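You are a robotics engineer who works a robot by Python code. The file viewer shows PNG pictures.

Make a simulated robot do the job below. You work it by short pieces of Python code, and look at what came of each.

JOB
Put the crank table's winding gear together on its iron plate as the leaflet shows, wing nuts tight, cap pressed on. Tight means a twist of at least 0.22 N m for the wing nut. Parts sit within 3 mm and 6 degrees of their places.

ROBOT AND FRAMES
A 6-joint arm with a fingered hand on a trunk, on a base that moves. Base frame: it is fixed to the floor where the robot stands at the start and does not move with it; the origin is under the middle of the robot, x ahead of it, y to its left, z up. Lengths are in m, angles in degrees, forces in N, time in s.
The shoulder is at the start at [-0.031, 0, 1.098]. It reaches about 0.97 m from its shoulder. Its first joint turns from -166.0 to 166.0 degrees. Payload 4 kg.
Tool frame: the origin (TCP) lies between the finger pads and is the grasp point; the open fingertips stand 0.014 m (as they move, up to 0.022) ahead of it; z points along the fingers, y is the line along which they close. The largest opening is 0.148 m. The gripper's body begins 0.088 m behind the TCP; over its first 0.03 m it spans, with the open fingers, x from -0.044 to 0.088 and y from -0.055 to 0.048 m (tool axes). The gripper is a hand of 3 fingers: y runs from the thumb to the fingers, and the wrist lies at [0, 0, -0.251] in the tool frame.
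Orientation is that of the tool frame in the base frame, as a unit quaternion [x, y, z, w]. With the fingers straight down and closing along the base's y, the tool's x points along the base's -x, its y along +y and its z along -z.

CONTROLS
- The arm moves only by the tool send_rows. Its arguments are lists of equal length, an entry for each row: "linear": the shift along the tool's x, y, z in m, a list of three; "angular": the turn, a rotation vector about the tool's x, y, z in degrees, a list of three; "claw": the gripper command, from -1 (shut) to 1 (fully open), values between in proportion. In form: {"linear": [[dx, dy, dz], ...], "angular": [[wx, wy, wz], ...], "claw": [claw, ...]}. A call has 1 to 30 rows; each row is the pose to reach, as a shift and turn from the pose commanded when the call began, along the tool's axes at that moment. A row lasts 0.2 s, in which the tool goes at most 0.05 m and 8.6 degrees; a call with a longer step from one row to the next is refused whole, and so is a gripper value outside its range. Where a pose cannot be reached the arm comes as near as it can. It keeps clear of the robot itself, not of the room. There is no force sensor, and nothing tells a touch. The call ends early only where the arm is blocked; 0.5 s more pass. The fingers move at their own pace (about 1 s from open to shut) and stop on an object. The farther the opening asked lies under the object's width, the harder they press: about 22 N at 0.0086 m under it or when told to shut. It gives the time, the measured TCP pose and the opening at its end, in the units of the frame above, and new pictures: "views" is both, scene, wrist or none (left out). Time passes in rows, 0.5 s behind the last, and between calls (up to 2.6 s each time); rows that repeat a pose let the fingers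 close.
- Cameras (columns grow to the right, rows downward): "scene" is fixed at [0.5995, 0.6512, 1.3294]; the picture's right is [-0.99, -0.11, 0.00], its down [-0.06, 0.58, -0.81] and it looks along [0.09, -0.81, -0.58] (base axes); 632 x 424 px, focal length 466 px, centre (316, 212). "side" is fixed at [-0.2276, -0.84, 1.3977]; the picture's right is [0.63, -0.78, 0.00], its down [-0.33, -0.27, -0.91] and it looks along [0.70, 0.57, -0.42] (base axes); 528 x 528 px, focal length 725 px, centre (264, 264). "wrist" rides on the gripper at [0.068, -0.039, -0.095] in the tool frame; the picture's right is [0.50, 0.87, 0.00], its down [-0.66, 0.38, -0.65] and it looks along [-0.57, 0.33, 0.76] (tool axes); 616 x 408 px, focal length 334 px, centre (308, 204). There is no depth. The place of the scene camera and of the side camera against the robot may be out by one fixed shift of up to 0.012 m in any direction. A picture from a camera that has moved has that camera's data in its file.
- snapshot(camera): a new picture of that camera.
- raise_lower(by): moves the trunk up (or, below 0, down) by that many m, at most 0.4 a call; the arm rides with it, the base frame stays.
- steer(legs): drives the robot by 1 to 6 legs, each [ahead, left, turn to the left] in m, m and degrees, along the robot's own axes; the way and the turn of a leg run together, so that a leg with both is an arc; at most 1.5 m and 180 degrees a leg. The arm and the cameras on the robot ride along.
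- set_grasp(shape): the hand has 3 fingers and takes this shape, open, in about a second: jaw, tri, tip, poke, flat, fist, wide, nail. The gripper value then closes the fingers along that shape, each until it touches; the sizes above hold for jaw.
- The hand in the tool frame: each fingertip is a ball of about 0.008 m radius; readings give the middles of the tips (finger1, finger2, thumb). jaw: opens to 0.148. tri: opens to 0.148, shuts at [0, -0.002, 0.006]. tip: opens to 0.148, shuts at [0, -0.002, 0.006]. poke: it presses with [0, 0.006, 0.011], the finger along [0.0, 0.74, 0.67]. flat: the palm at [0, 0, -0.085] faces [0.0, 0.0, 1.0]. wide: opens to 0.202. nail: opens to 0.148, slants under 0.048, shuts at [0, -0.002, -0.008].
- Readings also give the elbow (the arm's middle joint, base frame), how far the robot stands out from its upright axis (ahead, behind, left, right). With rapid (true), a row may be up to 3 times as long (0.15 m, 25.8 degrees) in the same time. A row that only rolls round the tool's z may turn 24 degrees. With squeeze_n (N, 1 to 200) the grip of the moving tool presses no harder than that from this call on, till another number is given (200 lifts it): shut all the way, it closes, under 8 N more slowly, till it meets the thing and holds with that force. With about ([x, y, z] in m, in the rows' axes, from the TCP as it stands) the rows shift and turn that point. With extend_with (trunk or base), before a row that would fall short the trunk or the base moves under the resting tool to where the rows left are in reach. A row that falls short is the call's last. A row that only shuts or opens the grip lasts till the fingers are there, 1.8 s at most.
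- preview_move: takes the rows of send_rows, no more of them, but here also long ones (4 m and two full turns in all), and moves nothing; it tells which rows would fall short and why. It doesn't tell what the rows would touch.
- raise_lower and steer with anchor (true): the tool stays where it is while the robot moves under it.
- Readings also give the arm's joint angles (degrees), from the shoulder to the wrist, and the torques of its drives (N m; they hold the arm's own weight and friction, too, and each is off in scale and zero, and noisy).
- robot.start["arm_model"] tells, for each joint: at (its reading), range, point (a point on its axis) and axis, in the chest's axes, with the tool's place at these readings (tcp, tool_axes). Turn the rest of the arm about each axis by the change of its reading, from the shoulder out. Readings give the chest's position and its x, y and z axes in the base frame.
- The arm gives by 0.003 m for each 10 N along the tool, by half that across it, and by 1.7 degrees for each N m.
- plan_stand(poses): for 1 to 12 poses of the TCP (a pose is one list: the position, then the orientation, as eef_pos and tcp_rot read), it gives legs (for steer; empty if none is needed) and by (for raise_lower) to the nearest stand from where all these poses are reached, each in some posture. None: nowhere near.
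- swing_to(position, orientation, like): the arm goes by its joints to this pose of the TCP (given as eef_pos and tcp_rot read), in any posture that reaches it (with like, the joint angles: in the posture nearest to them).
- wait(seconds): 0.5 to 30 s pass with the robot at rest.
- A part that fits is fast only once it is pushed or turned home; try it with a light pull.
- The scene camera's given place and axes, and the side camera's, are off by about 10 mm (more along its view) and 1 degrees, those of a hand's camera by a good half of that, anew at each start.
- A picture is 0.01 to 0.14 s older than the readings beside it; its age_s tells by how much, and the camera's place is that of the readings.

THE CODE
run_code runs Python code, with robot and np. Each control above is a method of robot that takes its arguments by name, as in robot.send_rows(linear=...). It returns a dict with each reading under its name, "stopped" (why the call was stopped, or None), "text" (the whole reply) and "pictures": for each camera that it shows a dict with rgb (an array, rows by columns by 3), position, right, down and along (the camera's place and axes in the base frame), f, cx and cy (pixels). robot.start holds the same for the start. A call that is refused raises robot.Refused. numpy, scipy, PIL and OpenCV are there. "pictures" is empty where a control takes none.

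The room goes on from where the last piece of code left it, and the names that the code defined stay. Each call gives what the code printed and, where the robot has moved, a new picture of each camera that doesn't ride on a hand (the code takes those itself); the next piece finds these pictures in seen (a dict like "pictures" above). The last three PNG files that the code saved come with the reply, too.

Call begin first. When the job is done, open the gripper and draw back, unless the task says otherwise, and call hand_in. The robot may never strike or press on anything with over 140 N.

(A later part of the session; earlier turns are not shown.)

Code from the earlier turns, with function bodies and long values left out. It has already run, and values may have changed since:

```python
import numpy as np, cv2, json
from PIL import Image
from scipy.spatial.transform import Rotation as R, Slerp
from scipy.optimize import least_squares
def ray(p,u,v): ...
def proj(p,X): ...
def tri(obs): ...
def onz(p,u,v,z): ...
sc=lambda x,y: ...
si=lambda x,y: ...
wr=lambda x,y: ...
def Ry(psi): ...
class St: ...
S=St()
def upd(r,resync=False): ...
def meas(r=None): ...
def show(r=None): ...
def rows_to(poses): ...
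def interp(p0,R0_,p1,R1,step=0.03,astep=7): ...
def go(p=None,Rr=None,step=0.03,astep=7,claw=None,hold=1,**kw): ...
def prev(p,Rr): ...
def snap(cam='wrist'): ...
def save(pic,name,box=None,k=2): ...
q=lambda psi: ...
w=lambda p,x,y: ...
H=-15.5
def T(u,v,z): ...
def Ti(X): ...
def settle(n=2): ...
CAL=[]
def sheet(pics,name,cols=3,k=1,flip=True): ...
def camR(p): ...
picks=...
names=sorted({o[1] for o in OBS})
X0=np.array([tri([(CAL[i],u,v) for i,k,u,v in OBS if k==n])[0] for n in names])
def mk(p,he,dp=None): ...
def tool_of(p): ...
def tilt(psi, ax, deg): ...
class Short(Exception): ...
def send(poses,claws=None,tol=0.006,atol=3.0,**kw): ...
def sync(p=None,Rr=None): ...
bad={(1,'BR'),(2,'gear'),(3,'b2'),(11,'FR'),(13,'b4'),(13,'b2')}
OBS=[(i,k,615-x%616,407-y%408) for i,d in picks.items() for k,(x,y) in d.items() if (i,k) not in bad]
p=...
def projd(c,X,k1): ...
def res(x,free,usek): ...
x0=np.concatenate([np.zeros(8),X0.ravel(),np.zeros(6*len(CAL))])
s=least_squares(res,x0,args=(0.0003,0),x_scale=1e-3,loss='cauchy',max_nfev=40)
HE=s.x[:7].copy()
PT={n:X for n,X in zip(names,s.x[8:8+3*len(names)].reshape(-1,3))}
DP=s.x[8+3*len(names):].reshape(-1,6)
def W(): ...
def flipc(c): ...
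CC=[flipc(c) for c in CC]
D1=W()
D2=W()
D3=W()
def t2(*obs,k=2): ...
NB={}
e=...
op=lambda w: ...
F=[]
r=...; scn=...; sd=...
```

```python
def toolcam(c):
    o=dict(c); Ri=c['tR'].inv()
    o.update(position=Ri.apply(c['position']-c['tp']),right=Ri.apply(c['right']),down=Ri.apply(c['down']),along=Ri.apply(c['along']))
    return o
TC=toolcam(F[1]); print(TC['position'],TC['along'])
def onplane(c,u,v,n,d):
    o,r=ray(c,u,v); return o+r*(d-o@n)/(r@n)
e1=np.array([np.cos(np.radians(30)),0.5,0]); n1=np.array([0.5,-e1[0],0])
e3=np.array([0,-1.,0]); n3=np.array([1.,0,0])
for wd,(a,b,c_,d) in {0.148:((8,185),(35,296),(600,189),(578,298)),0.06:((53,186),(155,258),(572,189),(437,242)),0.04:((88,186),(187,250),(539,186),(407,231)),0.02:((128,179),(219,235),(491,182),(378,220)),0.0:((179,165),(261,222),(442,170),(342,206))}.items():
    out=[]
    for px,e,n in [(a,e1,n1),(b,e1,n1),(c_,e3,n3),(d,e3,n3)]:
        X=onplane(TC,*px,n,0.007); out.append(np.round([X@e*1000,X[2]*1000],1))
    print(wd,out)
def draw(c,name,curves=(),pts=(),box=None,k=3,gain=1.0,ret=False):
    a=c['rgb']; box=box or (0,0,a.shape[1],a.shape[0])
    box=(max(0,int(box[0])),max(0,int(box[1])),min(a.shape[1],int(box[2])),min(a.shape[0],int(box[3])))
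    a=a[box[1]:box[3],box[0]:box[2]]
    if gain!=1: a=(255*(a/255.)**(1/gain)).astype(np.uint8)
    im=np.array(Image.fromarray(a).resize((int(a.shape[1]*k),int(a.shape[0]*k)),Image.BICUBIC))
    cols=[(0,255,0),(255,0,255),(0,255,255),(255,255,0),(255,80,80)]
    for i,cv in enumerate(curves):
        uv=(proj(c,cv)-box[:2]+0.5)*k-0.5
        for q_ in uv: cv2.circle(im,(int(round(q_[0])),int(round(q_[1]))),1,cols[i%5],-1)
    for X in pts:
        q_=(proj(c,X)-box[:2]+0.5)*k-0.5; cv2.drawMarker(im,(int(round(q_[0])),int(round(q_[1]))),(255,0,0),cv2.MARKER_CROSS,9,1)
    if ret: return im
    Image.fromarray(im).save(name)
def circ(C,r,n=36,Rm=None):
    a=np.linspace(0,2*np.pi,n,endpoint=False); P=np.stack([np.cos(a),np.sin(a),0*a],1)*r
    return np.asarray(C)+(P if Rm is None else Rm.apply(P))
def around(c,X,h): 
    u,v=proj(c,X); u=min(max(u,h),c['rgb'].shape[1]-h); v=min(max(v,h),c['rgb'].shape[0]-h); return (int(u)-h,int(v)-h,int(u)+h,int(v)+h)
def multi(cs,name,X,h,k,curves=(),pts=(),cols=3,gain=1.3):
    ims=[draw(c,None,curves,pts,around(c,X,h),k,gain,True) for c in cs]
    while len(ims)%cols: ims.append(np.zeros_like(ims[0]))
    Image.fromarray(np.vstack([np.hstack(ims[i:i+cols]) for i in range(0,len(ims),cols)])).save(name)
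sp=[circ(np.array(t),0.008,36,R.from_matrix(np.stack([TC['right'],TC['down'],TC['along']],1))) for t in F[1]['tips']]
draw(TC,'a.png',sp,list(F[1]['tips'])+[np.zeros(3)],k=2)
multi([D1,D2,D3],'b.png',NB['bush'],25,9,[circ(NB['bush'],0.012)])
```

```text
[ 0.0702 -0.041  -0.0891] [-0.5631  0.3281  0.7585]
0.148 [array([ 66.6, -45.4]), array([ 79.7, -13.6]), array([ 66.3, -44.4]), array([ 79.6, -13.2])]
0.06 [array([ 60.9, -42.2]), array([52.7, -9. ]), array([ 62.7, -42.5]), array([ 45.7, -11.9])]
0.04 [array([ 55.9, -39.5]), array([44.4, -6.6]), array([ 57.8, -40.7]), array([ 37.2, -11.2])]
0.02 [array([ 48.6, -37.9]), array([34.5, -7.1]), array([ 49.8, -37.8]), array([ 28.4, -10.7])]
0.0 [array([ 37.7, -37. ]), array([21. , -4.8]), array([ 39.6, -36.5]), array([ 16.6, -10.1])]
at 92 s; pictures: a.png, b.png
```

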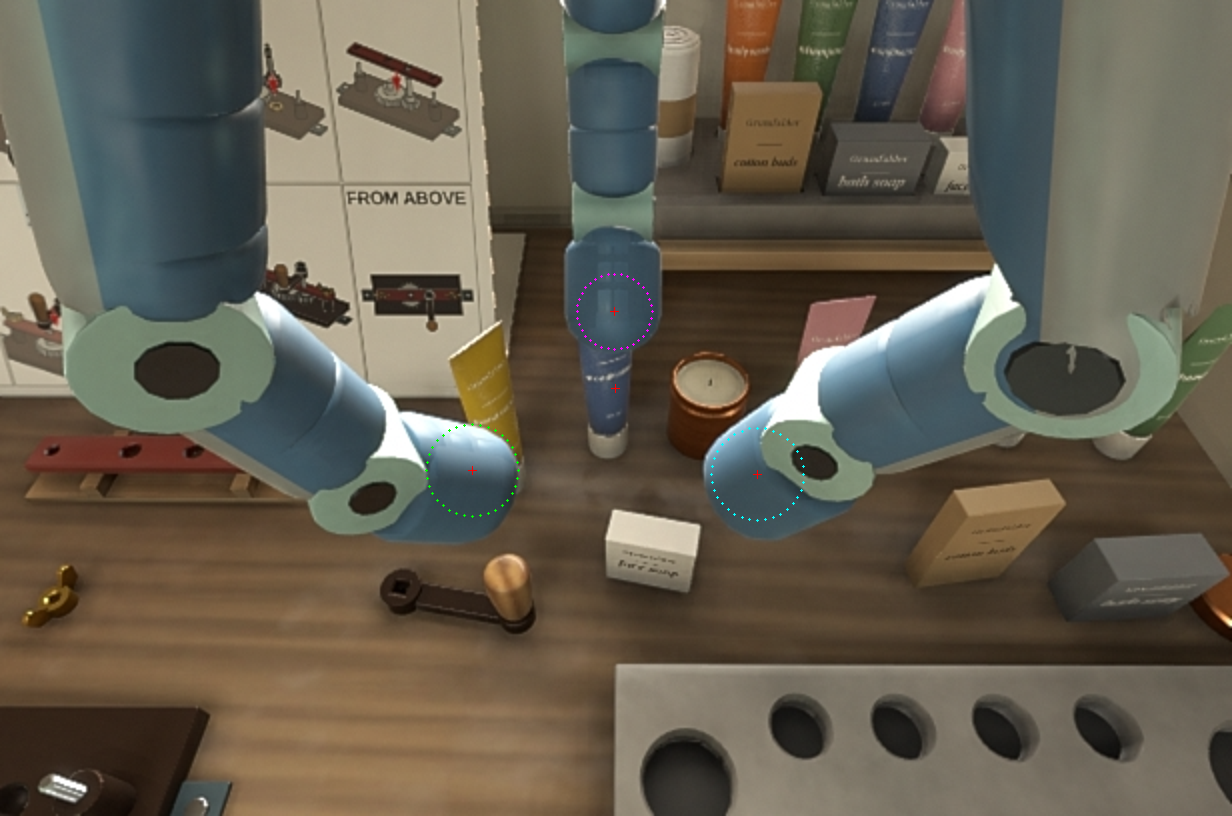

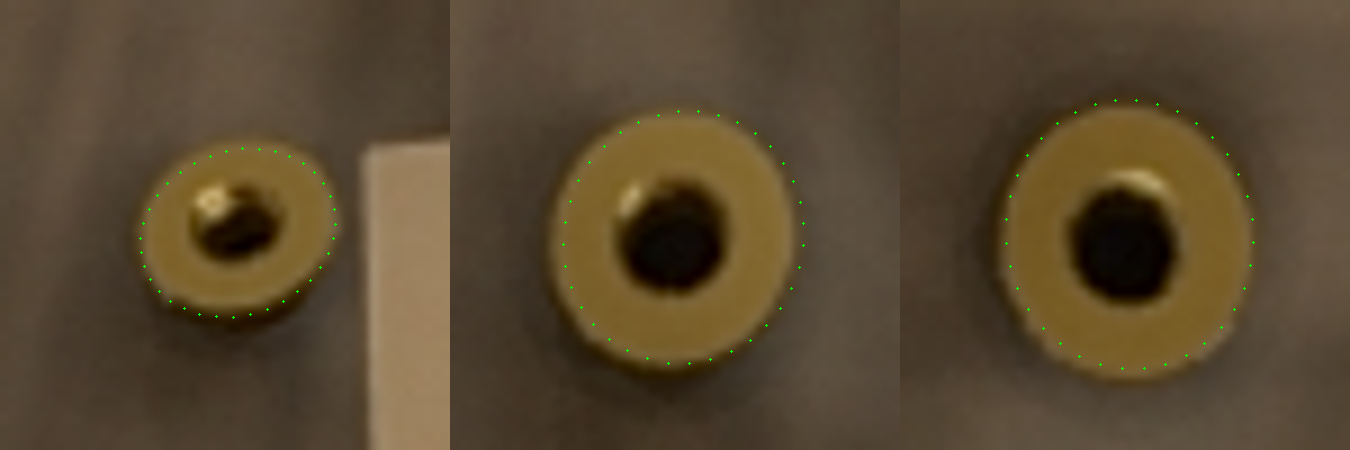

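```python
def hand_spheres(w):
    kn=np.interp(w,[0,0.02,0.04,0.06,0.148],[0.039,0.0495,0.057,0.062,0.067]); kz=np.interp(w,[0,0.04,0.148],[-0.037,-0.040,-0.045])
    dj=np.interp(w,[0,0.02,0.04,0.06,0.148],[0.02,0.032,0.042,0.05,0.08])
    ch=[(0.035,-0.085,0.010),(kn,kz,0.010),(dj,-0.009,0.009),(w/2+0.009,0.007,0.010)]
    P=[]
    for a in [30,150,270]:
        e=np.array([np.cos(np.radians(a)),np.sin(np.radians(a)),0])
        for (r0,z0,s0),(r1,z1,s1) in zip(ch[:-1],ch[1:]):
            for t in np.linspace(0,1,6): P.append([*(e*(r0+(r1-r0)*t)+[0,0,z0+(z1-z0)*t]),s0+(s1-s0)*t])
    for a in range(0,360,20):
        e=np.array([np.cos(np.radians(a)),np.sin(np.radians(a)),0])
        P.append([*(e*0.037+[0,0,-0.097]),0.012]);P.append([*(e*0.03+[0,0,-0.12]),0.012])
    P.append([0.076,-0.044,-0.102,0.02]); P.append([0.055,-0.032,-0.105,0.008])
    return np.array(P)
def d_box(P,c,half,ang,top):
    a=np.radians(ang); d=P[...,:2]-c; x=d[...,0]*np.cos(a)+d[...,1]*np.sin(a); y=-d[...,0]*np.sin(a)+d[...,1]*np.cos(a)
    qv=np.stack([abs(x)-half[0],abs(y)-half[1],P[...,2]-top],-1)
    return np.linalg.norm(np.maximum(qv,0),axis=-1)+np.minimum(qv.max(-1),0)
def d_cyl(P,c,r,top):
    qv=np.stack([np.linalg.norm(P[...,:2]-c,axis=-1)-r,P[...,2]-top],-1)
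    return np.linalg.norm(np.maximum(qv,0),axis=-1)+np.minimum(qv.max(-1),0)
def obst(P):
    return dict(buds=d_box(P,[0.7387,-0.2385],[0.008,0.0255],8,0.787),soap=d_box(P,[0.722,-0.3175],[0.012,0.028],3.5,0.762),
     towel=d_cyl(P,[0.8386,-0.2373],0.0195,0.80),ortop=d_box(P,[0.839,-0.303],[0.004,0.018],-27,0.835),orb=d_cyl(P,[0.839,-0.303],0.012,0.79),
     green=d_cyl(P,[0.829,-0.372],0.018,0.835),pink=d_cyl(P,[0.828,-0.167],0.018,0.835))
RH=R.from_euler('z',-H,degrees=True)
bushT=np.array([0.777,-0.290,0.722])
best=[]
for w_ in [0.032]:
  Hs=hand_spheres(w_)
  for psi in range(-225,20,5):
    for tx in [-12,-6,0,6,12]:
      for ty in [-12,-6,0,6,12]:
        Rt=R.from_rotvec([tx,ty,0],degrees=True)*RH*Ry(psi)
        P=bushT+Rt.apply(Hs[:,:3]-[0,0,0.006])
        PP=P[None]+np.linspace(0,0.12,13)[:,None,None]*np.array([0,0,1.])
        o={k:(v-Hs[:,3]).min() for k,v in obst(PP).items()}
        best.append((min(o.values()),psi,tx,ty,min(o,key=o.get)))
best.sort(reverse=True)
for b in best[:12]: print(b)
print([b for b in best if b[2]==0 and b[3]==0][:8])
print([b for b in best if abs(b[2])<=6 and abs(b[3])<=6][:8])
```

```text
(np.float64(0.0022035050156128683), -10, 12, -6, 'soap')
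(np.float64(0.0022035050156128683), -130, 12, -6, 'soap')
(np.float64(0.0019068481944102857), -10, 12, -12, 'soap')
(np.float64(0.0019068481944102857), -130, 12, -12, 'soap')
(np.float64(0.0017607459564263628), -5, 6, -12, 'soap')
(np.float64(0.0017607459564263628), -125, 6, -12, 'soap')
(np.float64(0.0017279431806184135), 0, -6, -12, 'soap')
(np.float64(0.0017279431806184135), -120, -6, -12, 'soap')
(np.float64(0.0017059271753034379), -10, 12, 0, 'soap')
(np.float64(0.0017059271753034379), -130, 12, 0, 'soap')
(np.float64(0.0016308627669657239), -5, 0, -12, 'buds')
(np.float64(0.0016308627669657239), -125, 0, -12, 'buds')
[(np.float64(-0.0018358609376685816), -120, 0, 0, 'towel'), (np.float64(-0.0018358609376686475), 0, 0, 0, 'towel'), (np.float64(-0.0024329964683927462), -5, 0, 0, 'towel'), (np.float64(-0.0024329964683927462), -125, 0, 0, 'towel'), (np.float64(-0.0031806947891013055), 5, 0, 0, 'soap'), (np.float64(-0.0031806947891013055), -115, 0, 0, 'soap'), (np.float64(-0.004738913602116005), -10, 0, 0, 'buds'), (np.float64(-0.004738913602116005), -130, 0, 0, 'buds')]
[(np.float64(0.0015565077400767537), -5, 6, -6, 'soap'), (np.float64(0.0015565077400767537), -125, 6, -6, 'soap'), (np.float64(0.001067894243190294), -5, 0, -6, 'buds'), (np.float64(0.001067894243190294), -125, 0, -6, 'buds'), (np.float64(0.001014019929905489), -5, 6, 0, 'towel'), (np.float64(0.001014019929905489), -125, 6, 0, 'towel'), (np.float64(0.00037226151178625794), 0, 0, -6, 'soap'), (np.float64(0.00037226151178625794), -120, 0, -6, 'soap')]
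at 92 s; pictures: none, as the robot has not moved
```

```python
Hs=hand_spheres(0.032); allr=[]
for psi in range(-165,-45,5):
    for tx in [-18,-12,-6,0,6,12,18]:
      for ty in [-24,-18,-12,-6,0,6]:
        Rt=R.from_rotvec([tx,ty,0],degrees=True)*RH*Ry(psi)
        P=bushT+Rt.apply(Hs[:,:3]-[0,0,0.006])
        PP=P[None]+np.linspace(0,0.12,13)[:,None,None]*np.array([0,0,1.])
        allr.append((psi,tx,ty,{k:(v-Hs[:,3]).min() for k,v in obst(PP).items()}))
for rem in [(),('buds',),('soap',),('towel',),('buds','soap')]:
    for lim in [0,6,12,24]:
        b=max(((min(v for k,v in o.items() if k not in rem),psi,tx,ty,{k:round(float(v)*1000) for k,v in o.items()}) for psi,tx,ty,o in allr if abs(tx)<=lim and abs(ty)<=lim),key=lambda t:t[0])
        print(rem,lim,round(b[0]*1000,1),b[1:])
G=[]
for sh in ['tip','tri','nail']:
    r=upd(robot.set_grasp(shape=sh)); S.claw=1
    r=go(claw=op(0.032),hold=3); print(sh,r['opening'],r['fingertips']); G.append(W())
r=upd(robot.set_grasp(shape='jaw')); S.claw=1
r=go(claw=op(0.032),hold=3); print(r['opening'],r['fingertips']); G.append(W())
sheet(G,'a.png',2,flip=False)
```

```text
() 0 -1.8 (-120, 0, 0, {'buds': 4, 'soap': 1, 'towel': -2, 'ortop': 8, 'orb': 26, 'green': 20, 'pink': 46})
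() 6 1.6 (-125, 6, -6, {'buds': 4, 'soap': 2, 'towel': 5, 'ortop': 15, 'orb': 27, 'green': 25, 'pink': 54})
() 12 2.2 (-130, 12, -6, {'buds': 3, 'soap': 2, 'towel': 10, 'ortop': 13, 'orb': 18, 'green': 21, 'pink': 56})
() 24 2.4 (-120, -12, -18, {'buds': 2, 'soap': 2, 'towel': 9, 'ortop': 35, 'orb': 32, 'green': 40, 'pink': 52})
('buds',) 0 7.2 (-150, 0, 0, {'buds': -18, 'soap': 18, 'towel': 10, 'ortop': 7, 'orb': 7, 'green': 30, 'pink': 10})
('buds',) 6 9.5 (-145, 6, -6, {'buds': -11, 'soap': 16, 'towel': 13, 'ortop': 13, 'orb': 9, 'green': 28, 'pink': 31})
('buds',) 12 12.6 (-145, 6, -12, {'buds': -9, 'soap': 13, 'towel': 15, 'ortop': 18, 'orb': 13, 'green': 36, 'pink': 39})
('buds',) 24 12.6 (-145, 6, -12, {'buds': -9, 'soap': 13, 'towel': 15, 'ortop': 18, 'orb': 13, 'green': 36, 'pink': 39})
('soap',) 0 8.5 (-95, 0, 0, {'buds': 22, 'soap': -12, 'towel': 14, 'ortop': 8, 'orb': 17, 'green': 16, 'pink': 51})
('soap',) 6 14.7 (-100, 0, -6, {'buds': 19, 'soap': -15, 'towel': 15, 'ortop': 18, 'orb': 24, 'green': 18, 'pink': 53})
('soap',) 12 18.6 (-95, 0, -12, {'buds': 19, 'soap': -19, 'towel': 24, 'ortop': 19, 'orb': 23, 'green': 21, 'pink': 56})
('soap',) 24 18.6 (-95, 0, -12, {'buds': 19, 'soap': -19, 'towel': 24, 'ortop': 19, 'orb': 23, 'green': 21, 'pink': 56})
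('towel',) 0 0.7 (-120, 0, 0, {'buds': 4, 'soap': 1, 'towel': -2, 'ortop': 8, 'orb': 26, 'green': 20, 'pink': 46})
('towel',) 6 1.6 (-125, 6, -6, {'buds': 4, 'soap': 2, 'towel': 5, 'ortop': 15, 'orb': 27, 'green': 25, 'pink': 54})
('towel',) 12 2.2 (-130, 12, -6, {'buds': 3, 'soap': 2, 'towel': 10, 'ortop': 13, 'orb': 18, 'green': 21, 'pink': 56})
('towel',) 24 2.4 (-120, -12, -18, {'buds': 2, 'soap': 2, 'towel': 9, 'ortop': 35, 'orb': 32, 'green': 40, 'pink': 52})
('buds', 'soap') 0 8.5 (-95, 0, 0, {'buds': 22, 'soap': -12, 'towel': 14, 'ortop': 8, 'orb': 17, 'green': 16, 'pink': 51})
('buds', 'soap') 6 14.7 (-100, 0, -6, {'buds': 19, 'soap': -15, 'towel': 15, 'ortop': 18, 'orb': 24, 'green': 18, 'pink': 53})
('buds', 'soap') 12 19.8 (-100, 0, -12, {'buds': 18, 'soap': -15, 'towel': 20, 'ortop': 23, 'orb': 26, 'green': 21, 'pink': 55})
('buds', 'soap') 24 27.4 (-120, 18, -24, {'buds': 9, 'soap': -11, 'towel': 27, 'ortop': 32, 'orb': 33, 'green': 29, 'pink': 81})
tip 0.0316 [[0.022, 0.0121, 0.006], [-0.0209, 0.0121, 0.0057], [0.0001, -0.0242, 0.0061]]
tri 0.0307 [[0.02, 0.0117, 0.0059], [-0.0197, 0.012, 0.0063], [0.0003, -0.0239, 0.006]]
nail 0.0313 [[0.0207, 0.0122, -0.0081], [-0.0216, 0.0119, -0.0075], [0.0003, -0.0244, -0.0087]]
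0.0314 [[0.0203, 0.0113, 0.0063], [-0.0199, 0.0114, 0.0064], [0.0001, -0.0237, 0.0062]]
at 109 s; pictures: scene, side, a.png
```

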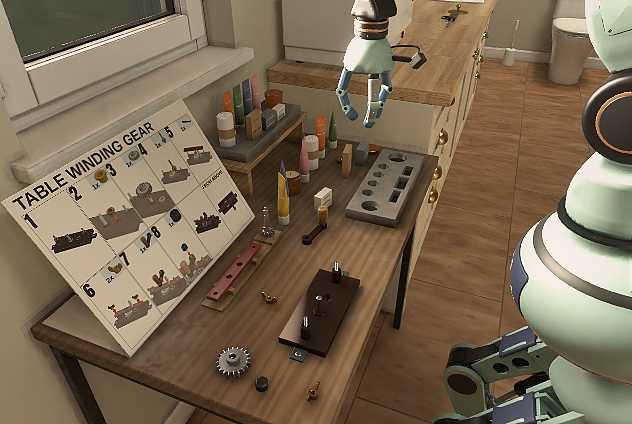

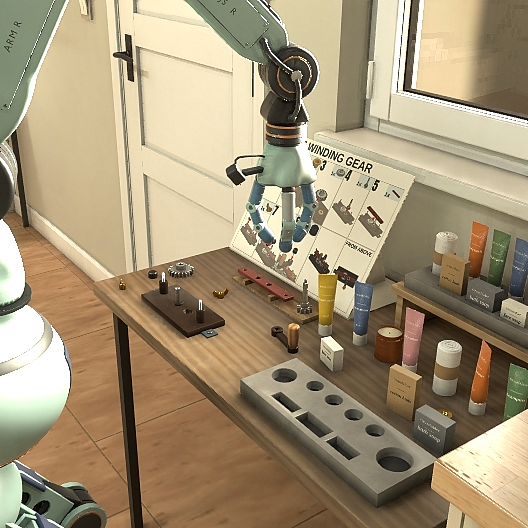

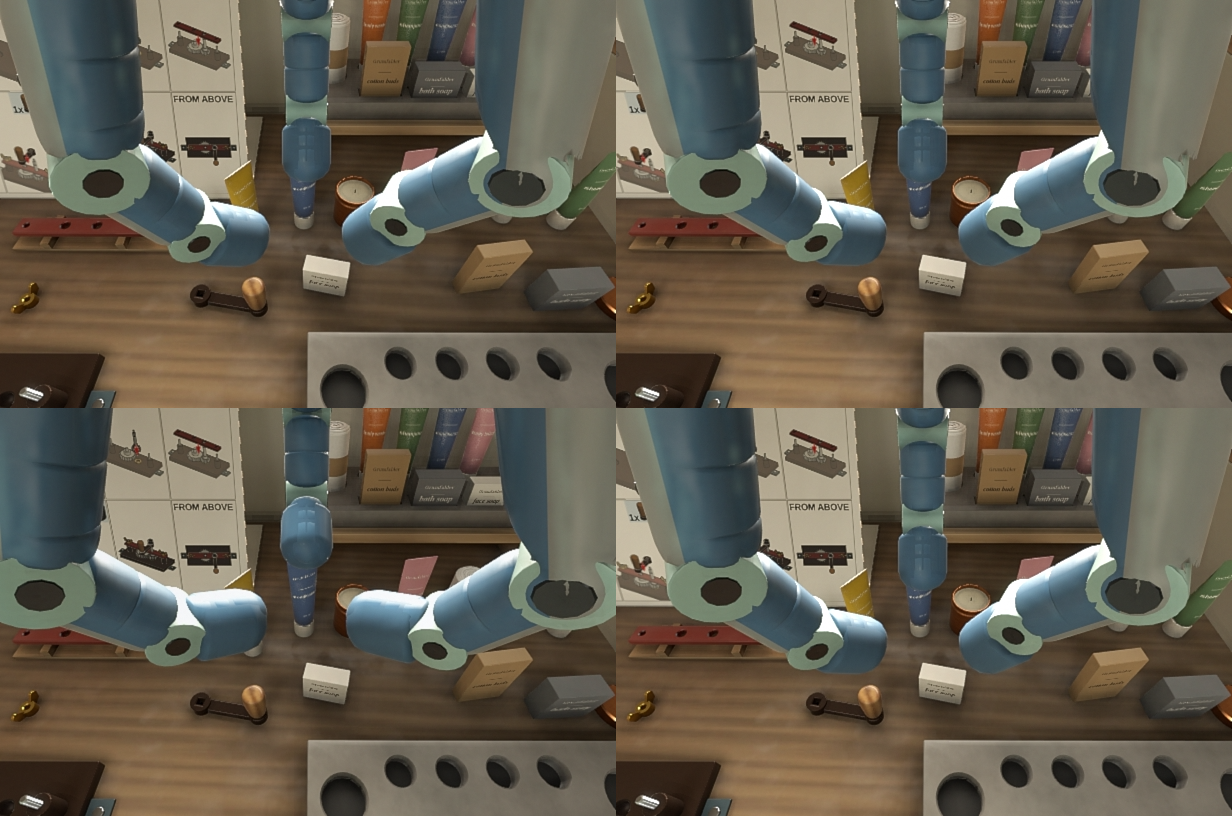

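```python
print('tray',Ti(t2((D1,655,410),(D2,777,545))[0]),'counter edge',Ti(onz(D2,300,87,0.8783)))
go(T(0.60,0.05,0.90),-45.5); go(T(0.60,0.05,0.74),step=0.02,hold=3)
for z in np.arange(0.734,0.7175,-0.002):
    r=go(T(0.60,0.05,z),hold=1); c=W()
    dz=c['tp'][2]-z
    print(round(z,4),'camz err',round(dz*1000,1),'eef',round((r['eef_pos'][2]-z)*1000,1),r['joint torques'][1:6:2],r['opening'],np.array(r['fingertips'])[:,2])
    if dz>0.0022 or np.array(r['fingertips'])[:,2].mean()<0.004: break
save(c,'a.png')
go(T(0.60,0.05,0.80),step=0.02)
```

```text
tray [ 0.6771 -0.369   0.7325] counter edge [ 0.7692 -0.4748  0.8783]
0.734 camz err 1.5 eef 0.2 [-16.49, 0.18, -0.2] 0.0314 [0.0063 0.0064 0.0062]
0.732 camz err 0.0 eef 0.9 [-16.36, -0.21, -0.16] 0.0314 [0.0063 0.0064 0.0062]
0.73 camz err 0.5 eef 0.2 [-17.58, -0.18, -0.15] 0.0314 [0.0063 0.0064 0.0062]
0.728 camz err 0.4 eef -0.6 [-16.71, -0.1, -0.11] 0.0314 [0.0063 0.0064 0.0062]
0.726 camz err 0.0 eef -0.4 [-16.42, -0.66, -0.17] 0.0314 [0.0063 0.0064 0.0062]
0.724 camz err 1.0 eef 0.8 [-16.34, 0.09, -0.13] 0.0317 [0.0063 0.0064 0.0062]
0.722 camz err 2.6 eef 2.4 [-13.4, 0.54, -0.36] 0.0327 [0.0061 0.0064 0.0062]
at 118 s; pictures: scene, side, a.png
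```

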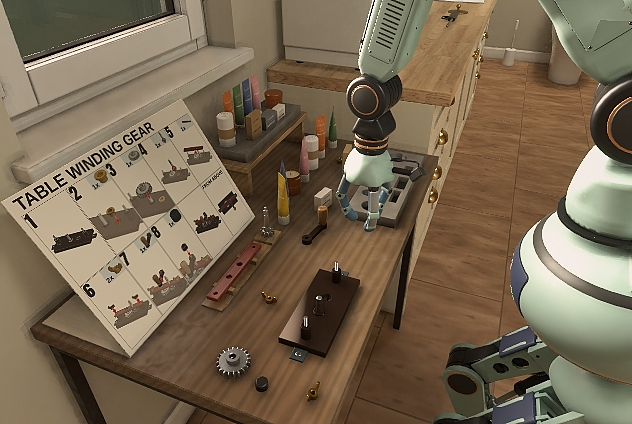

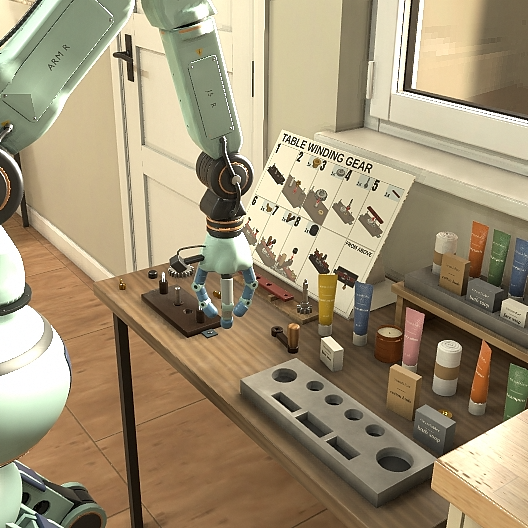

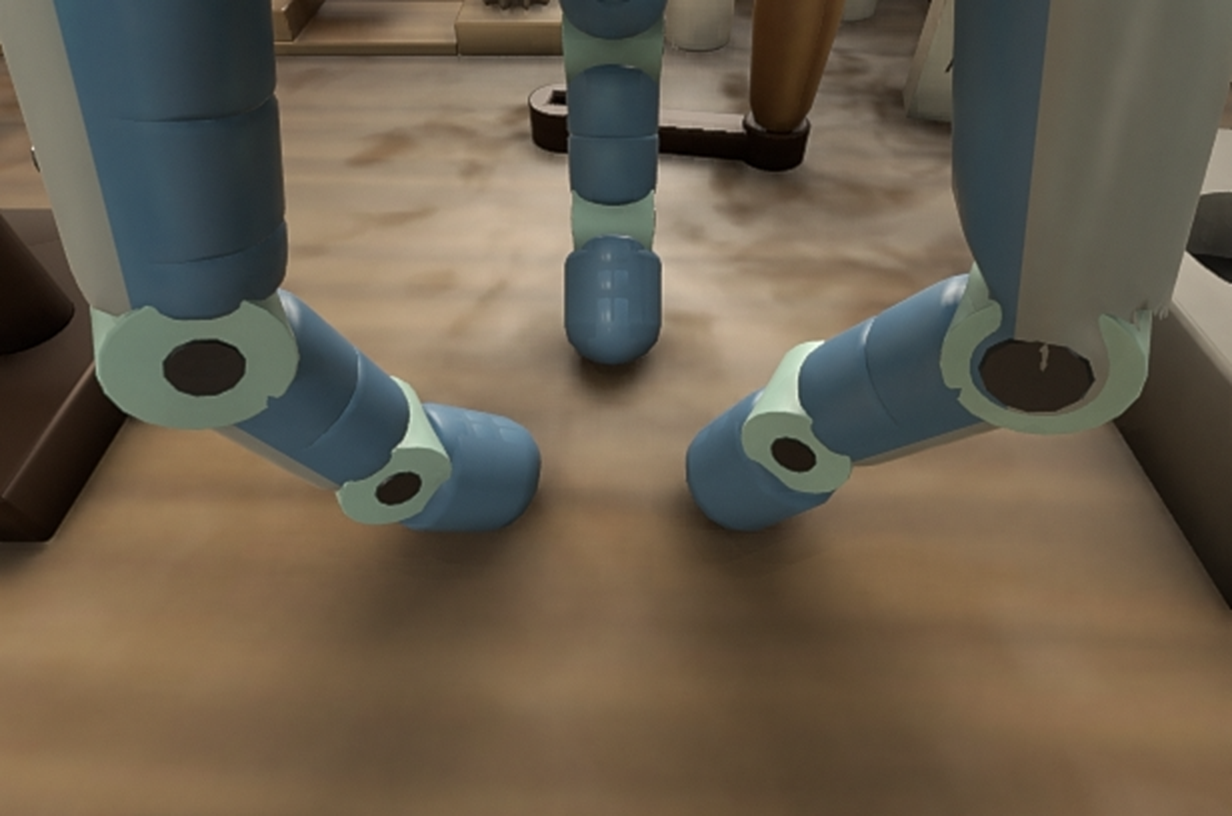

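```python
ZT=0.7100
go(T(0.62,0.03,0.93),-45.5); go(T(0.68,-0.15,0.93),-135,astep=8); go(T(0.72,-0.26,0.88),-135,hold=3,claw=op(0.075)); E1=W(); show()
go(T(0.71,-0.28,0.90),-135); go(Rr=-200,astep=12); go(T(0.725,-0.30,0.87),-225,astep=12,hold=3); E2=W()
go(Rr=-282,astep=12); go(T(0.725,-0.3175,0.85),-282,hold=3); E3=W(); show()
save(E1,'a.png');save(E2,'b.png');save(E3,'c.png')
```

```text
t 123.8 pos [ 0.6255 -0.4426  0.8814] err mm [1.2 0.4 1.4] rot err [-0.26  0.02 -0.08] open 0.0743 stopped None
  q [36.1, 41.7, 0.0, 79.3, 6.5, 51.8, -10.2] tau [1.35, -22.23, 1.08, -4.1, -0.27, -0.16, 0.29]
t 129.6 pos [ 0.6141 -0.5015  0.8518] err mm [ 0.3 -1.8  1.8] rot err [ 0.09  0.07 -0.02] open 0.0743 stopped None
  q [39.9, 50.9, 0.0, 66.8, 6.8, 55.8, 133.1] tau [1.81, -23.72, 1.73, -5.14, -0.26, -0.23, 0.11]
at 130 s; pictures: scene, side, a.png, b.png, c.png
```

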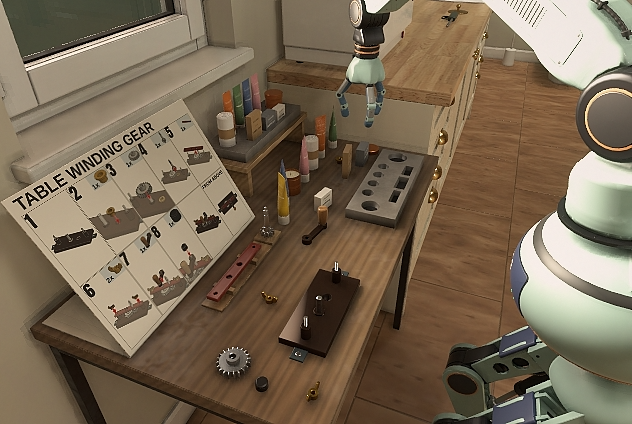

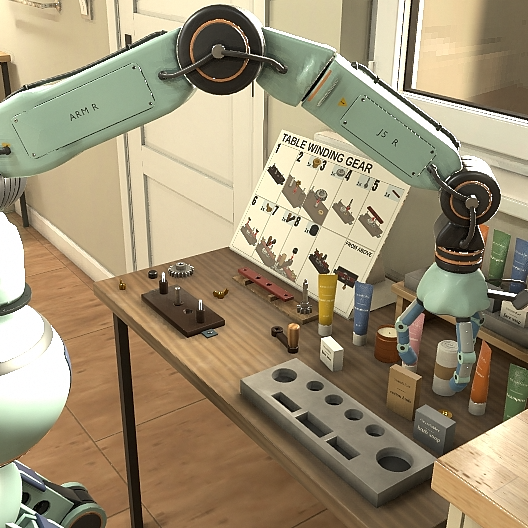

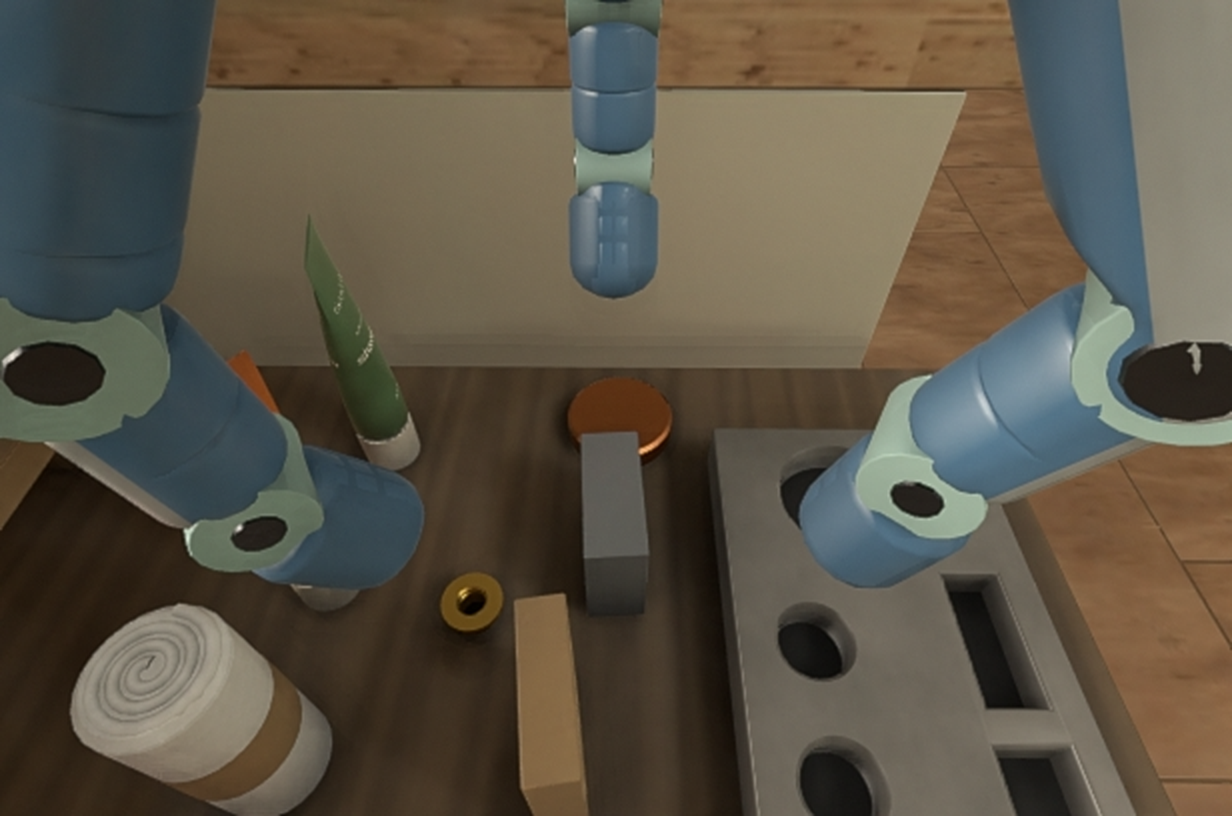

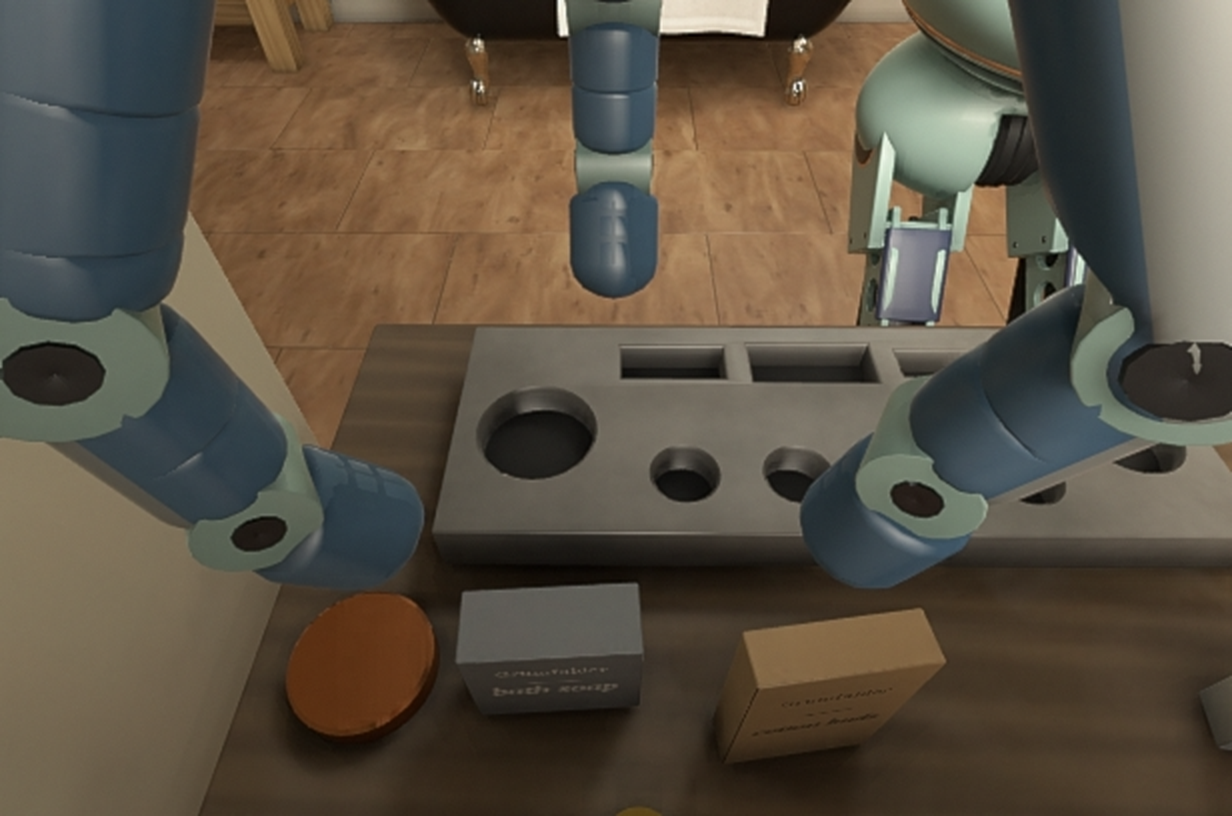

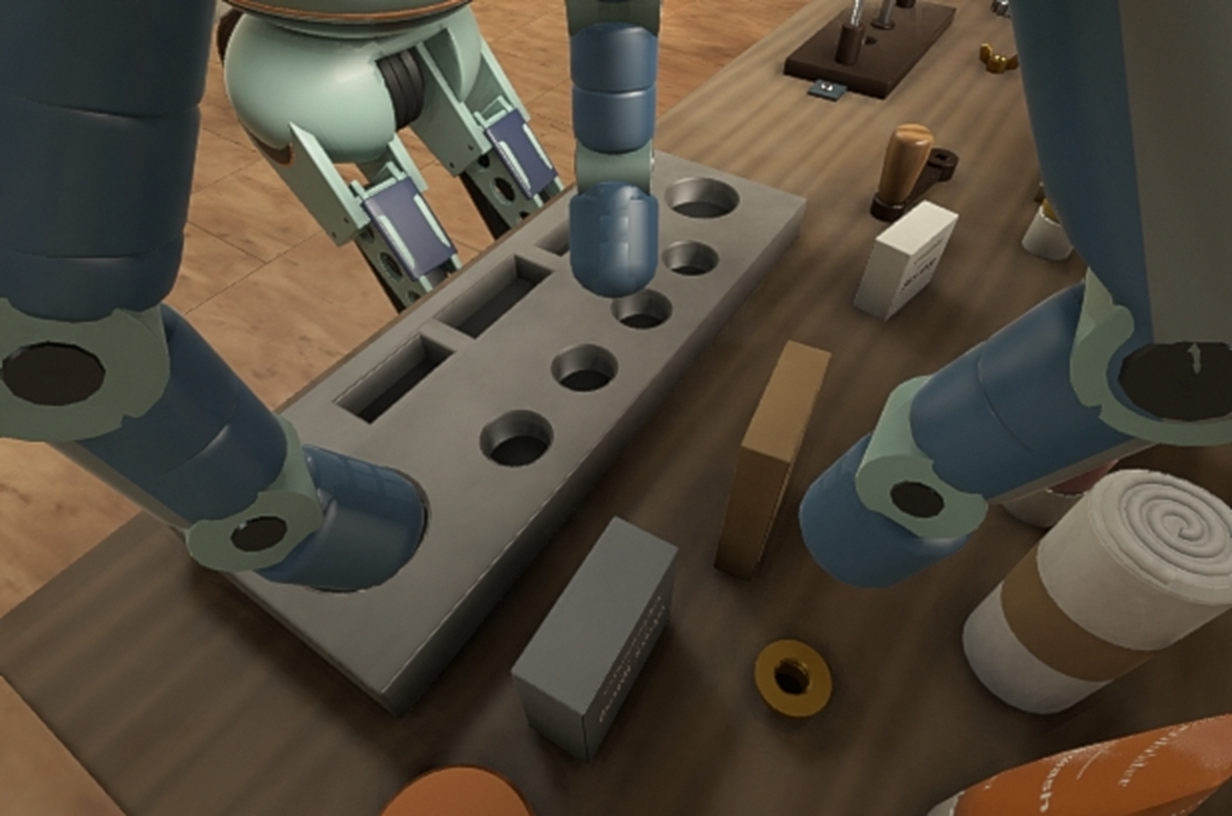

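```python
for n,o in dict(bush=[(E1,472,602),(E3,793,678),(D3,642,747),(D2,575,708)],
 s_bR=[(E1,581,435),(E2,457,663),(E3,584,713)],s_fR=[(E1,637,432),(E2,462,592),(E3,513,671)],
 s_bL=[(E1,584,558),(E2,643,652),(E3,677,548)],s_fL=[(E1,648,554),(E2,638,584),(E3,614,517)],
 b_bR=[(E1,514,600),(E2,757,688),(E3,791,462)],b_fR=[(E1,565,594),(E2,743,632),(E3,740,446)],
 b_bL=[(E1,523,790),(E2,945,662),(E3,830,353)],b_fL=[(E1,585,781),(E2,922,608),(E3,789,341)],
 towel=[(E1,146,677),(E3,1180,525),(D3,514,532)],tray=[(E1,714,429),(E2,433,532),(E3,386,696)],lid=[(E1,619,412),(E2,361,661)],
 bbot=[(E2,728,762),(E3,747,577)],sbot=[(E2,483,714),(E3,583,756)]).items():
    X,e=t2(*o);NB[n]=X;print(n,Ti(X),e)
```

```text
bush [ 0.7774 -0.291   0.7201] [array([-0.2,  1.1]), array([ 0.8, -0.4]), array([ 1.2, -0.6]), array([ 1. , -0.1])]
s_bR [ 0.7355 -0.3463  0.7579] [array([-0.6,  0.4]), array([ 0.5, -2.4]), array([0.9, 1.7])]
s_fR [ 0.713  -0.3483  0.7577] [array([-0.8,  0.3]), array([ 0.7, -2. ]), array([0.1, 1.5])]
s_bL [ 0.7317 -0.2912  0.7576] [array([-0.2,  0.5]), array([-0.4, -2.2]), array([1.4, 1.2])]
s_fL [ 0.7094 -0.2927  0.7576] [array([-0.6,  0.9]), array([-0.8, -2.4]), array([1.2, 1. ])]
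b_bR [ 0.7506 -0.2632  0.7844] [array([-0.9,  0.4]), array([-0.1, -2.6]), array([0.7, 1.2])]
b_fR [ 0.7357 -0.2653  0.7836] [array([-0.8,  0.8]), array([-0.7, -2.7]), array([1., 1.])]
b_bL [ 0.7431 -0.2137  0.7836] [array([-1.2,  1. ]), array([-0.9, -3. ]), array([1. , 1.1])]
b_fL [ 0.7285 -0.2156  0.7834] [array([-2.4,  1.5]), array([-1.3, -2.5]), array([-0.1,  0.5])]
towel [ 0.84   -0.2361  0.7962] [array([-0. ,  0.3]), array([ 1. , -0.2]), array([0.3, 0.4])]
tray [ 0.6773 -0.3698  0.733 ] [array([-1.1,  0.6]), array([ 0.3, -1.2]), array([-0.9,  0.5])]
lid [ 0.7209 -0.3918  0.7179] [array([-1.1,  1.1]), array([-1.1, -1.9])]
bbot [ 0.7489 -0.26    0.704 ] [array([ 0.6, -2.7]), array([1.5, 1.8])]
sbot [ 0.7339 -0.3461  0.7057] [array([ 1.3, -3.6]), array([2.3, 3.4])]
at 130 s; pictures: none, as the robot has not moved
```

```python
go(T(0.716,-0.320,0.83),-281.7,claw=op(0.058),hold=2)
go(T(0.716,-0.320,0.785),step=0.015,hold=2); c1=W(); show()
save(c1,'a.png')
Hs=hand_spheres(0.058)
P=Ti(np.array([0,0,0.]))+np.array([Ti(x) for x in (T(0.716,-0.32,0.755)+S.R.apply(Hs[:,:3]))])
print({k:round(float((v-Hs[:,3]).min())*1000) for k,v in obst(P).items()})
tc=toolcam(c1)
for x,y in []: pass
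draw(c1,'b.png',[],[NB[k] for k in ['s_bR','s_fR','s_bL','s_fL','bush','b_bR','b_fR']],k=2)
```

```text
t 131.9 pos [ 0.604  -0.4992  0.7872] err mm [-0.4  0.5  2.2] rot err [-0.07  0.09 -0.07] open 0.0587 stopped None
  q [39.9, 56.1, 0.0, 68.1, 7.4, 49.2, 131.8] tau [1.34, -24.04, 1.53, -4.26, -0.15, -0.23, 0.16]
{'buds': 36, 'soap': 4, 'towel': 70, 'ortop': 40, 'orb': 41, 'green': 34, 'pink': 124}
at 132 s; pictures: scene, side, a.png, b.png
```

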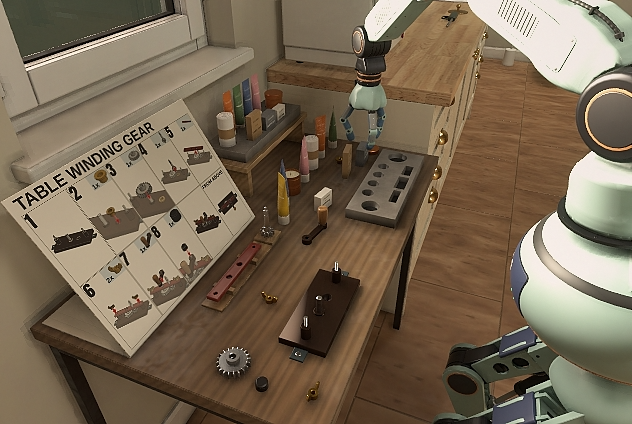

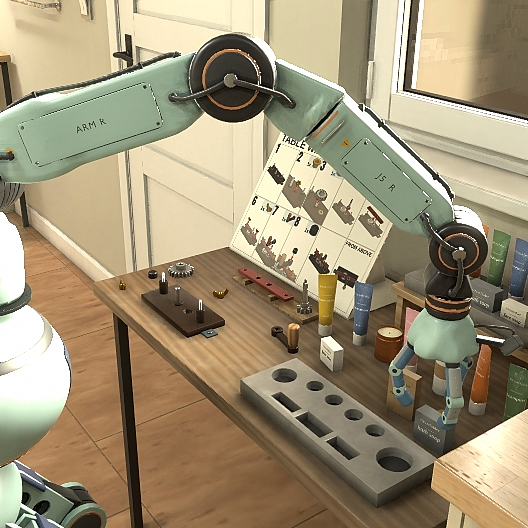

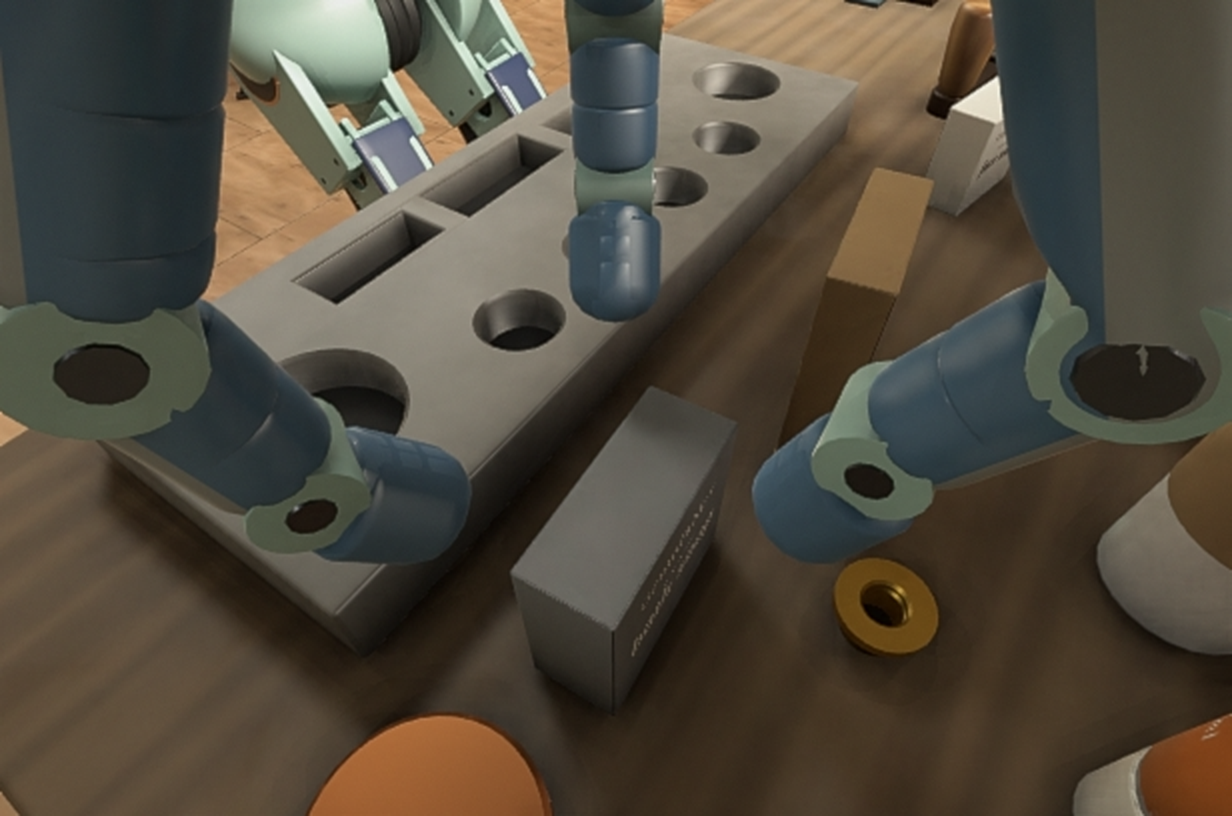

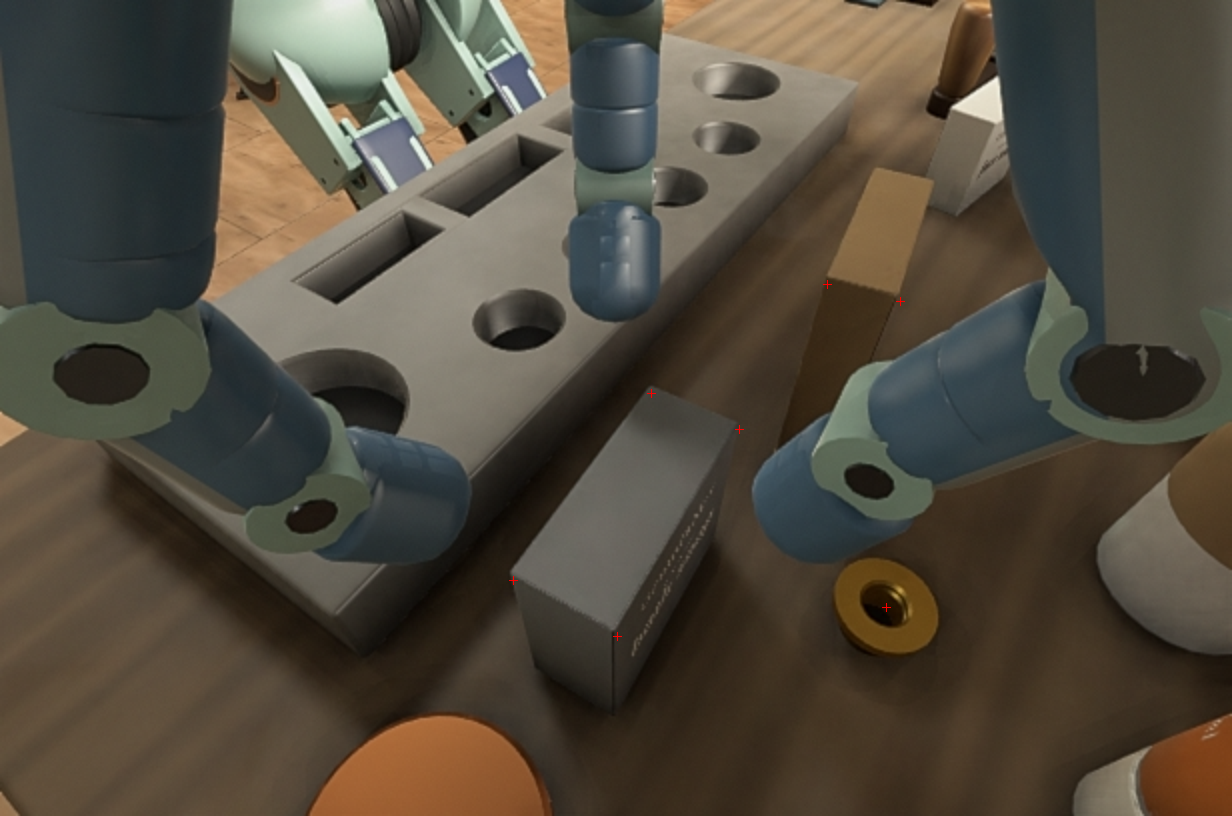

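```python
go(T(0.716,-0.320,0.753),step=0.008,hold=1); show()
r=go(claw=op(0.042),hold=1,squeeze_n=8)
r=go(claw=-1,hold=5); print(r['opening'],r['fingertips']); show()
c1=W(); save(c1,'a.png')
```

```text
t 133.3 pos [ 0.6044 -0.4984  0.7532] err mm [-0.   1.3  0.2] rot err [-0.07  0.09 -0.07] open 0.0587 stopped None
  q [39.7, 59.7, 0.0, 66.6, 7.6, 47.1, 131.7] tau [1.74, -24.94, 1.84, -4.65, -0.03, -0.35, 0.13]
0.0282 [[0.0127, 0.0106, 0.0046], [-0.0139, 0.011, 0.0037], [-0.0002, -0.0231, 0.0064]]
t 136.2 pos [ 0.6044 -0.4984  0.7533] err mm [-0.   1.3  0.3] rot err [-0.07  0.09 -0.07] open 0.0282 stopped None
  q [39.7, 59.7, 0.0, 66.7, 7.6, 47.1, 131.7] tau [2.26, -24.88, 1.64, -4.88, -0.04, -0.1, 0.16]
at 136 s; pictures: scene, side, a.png
```

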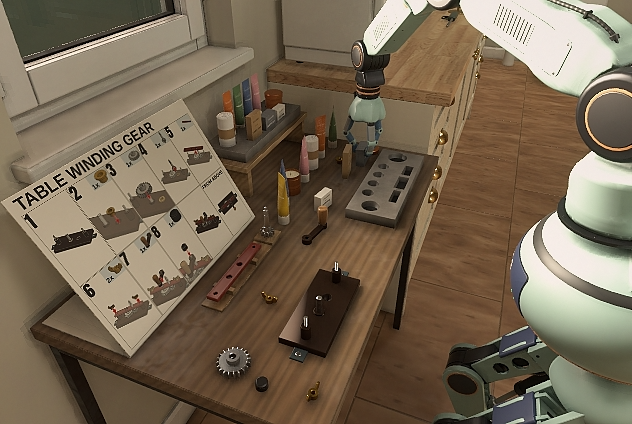

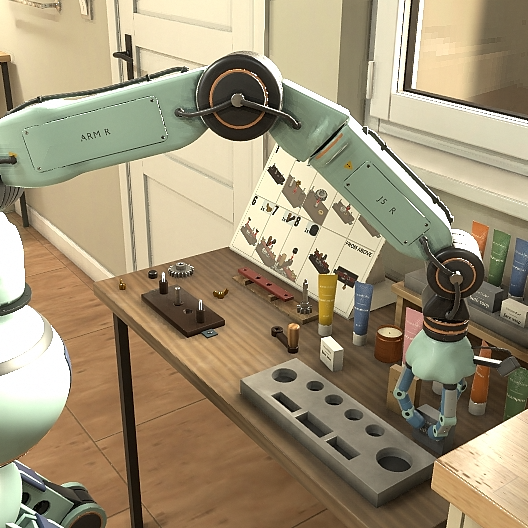

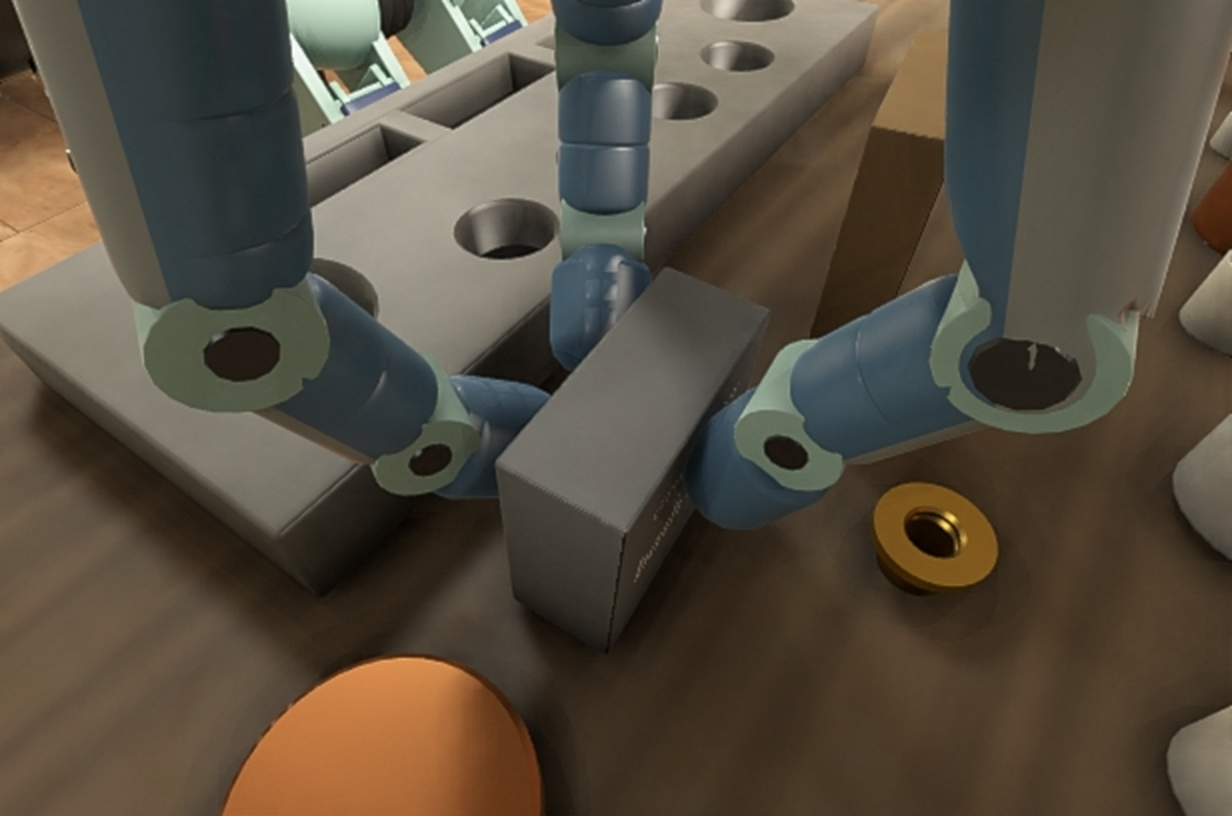

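```python
go(T(0.716,-0.320,0.758),step=0.003,hold=1)
go(T(0.690,-0.320,0.758),step=0.005,hold=1); c1=W()
r=go(T(0.690,-0.320,0.7528),step=0.002,hold=2); print(r['opening'],r['fingertips']); c2=W()
sheet([c1,c2],'a.png',1,k=1.6,flip=False)
```

```text
0.028 [[0.0127, 0.0106, 0.0046], [-0.0139, 0.011, 0.0037], [-0.0002, -0.0231, 0.0064]]
at 140 s; pictures: scene, side, a.png
```

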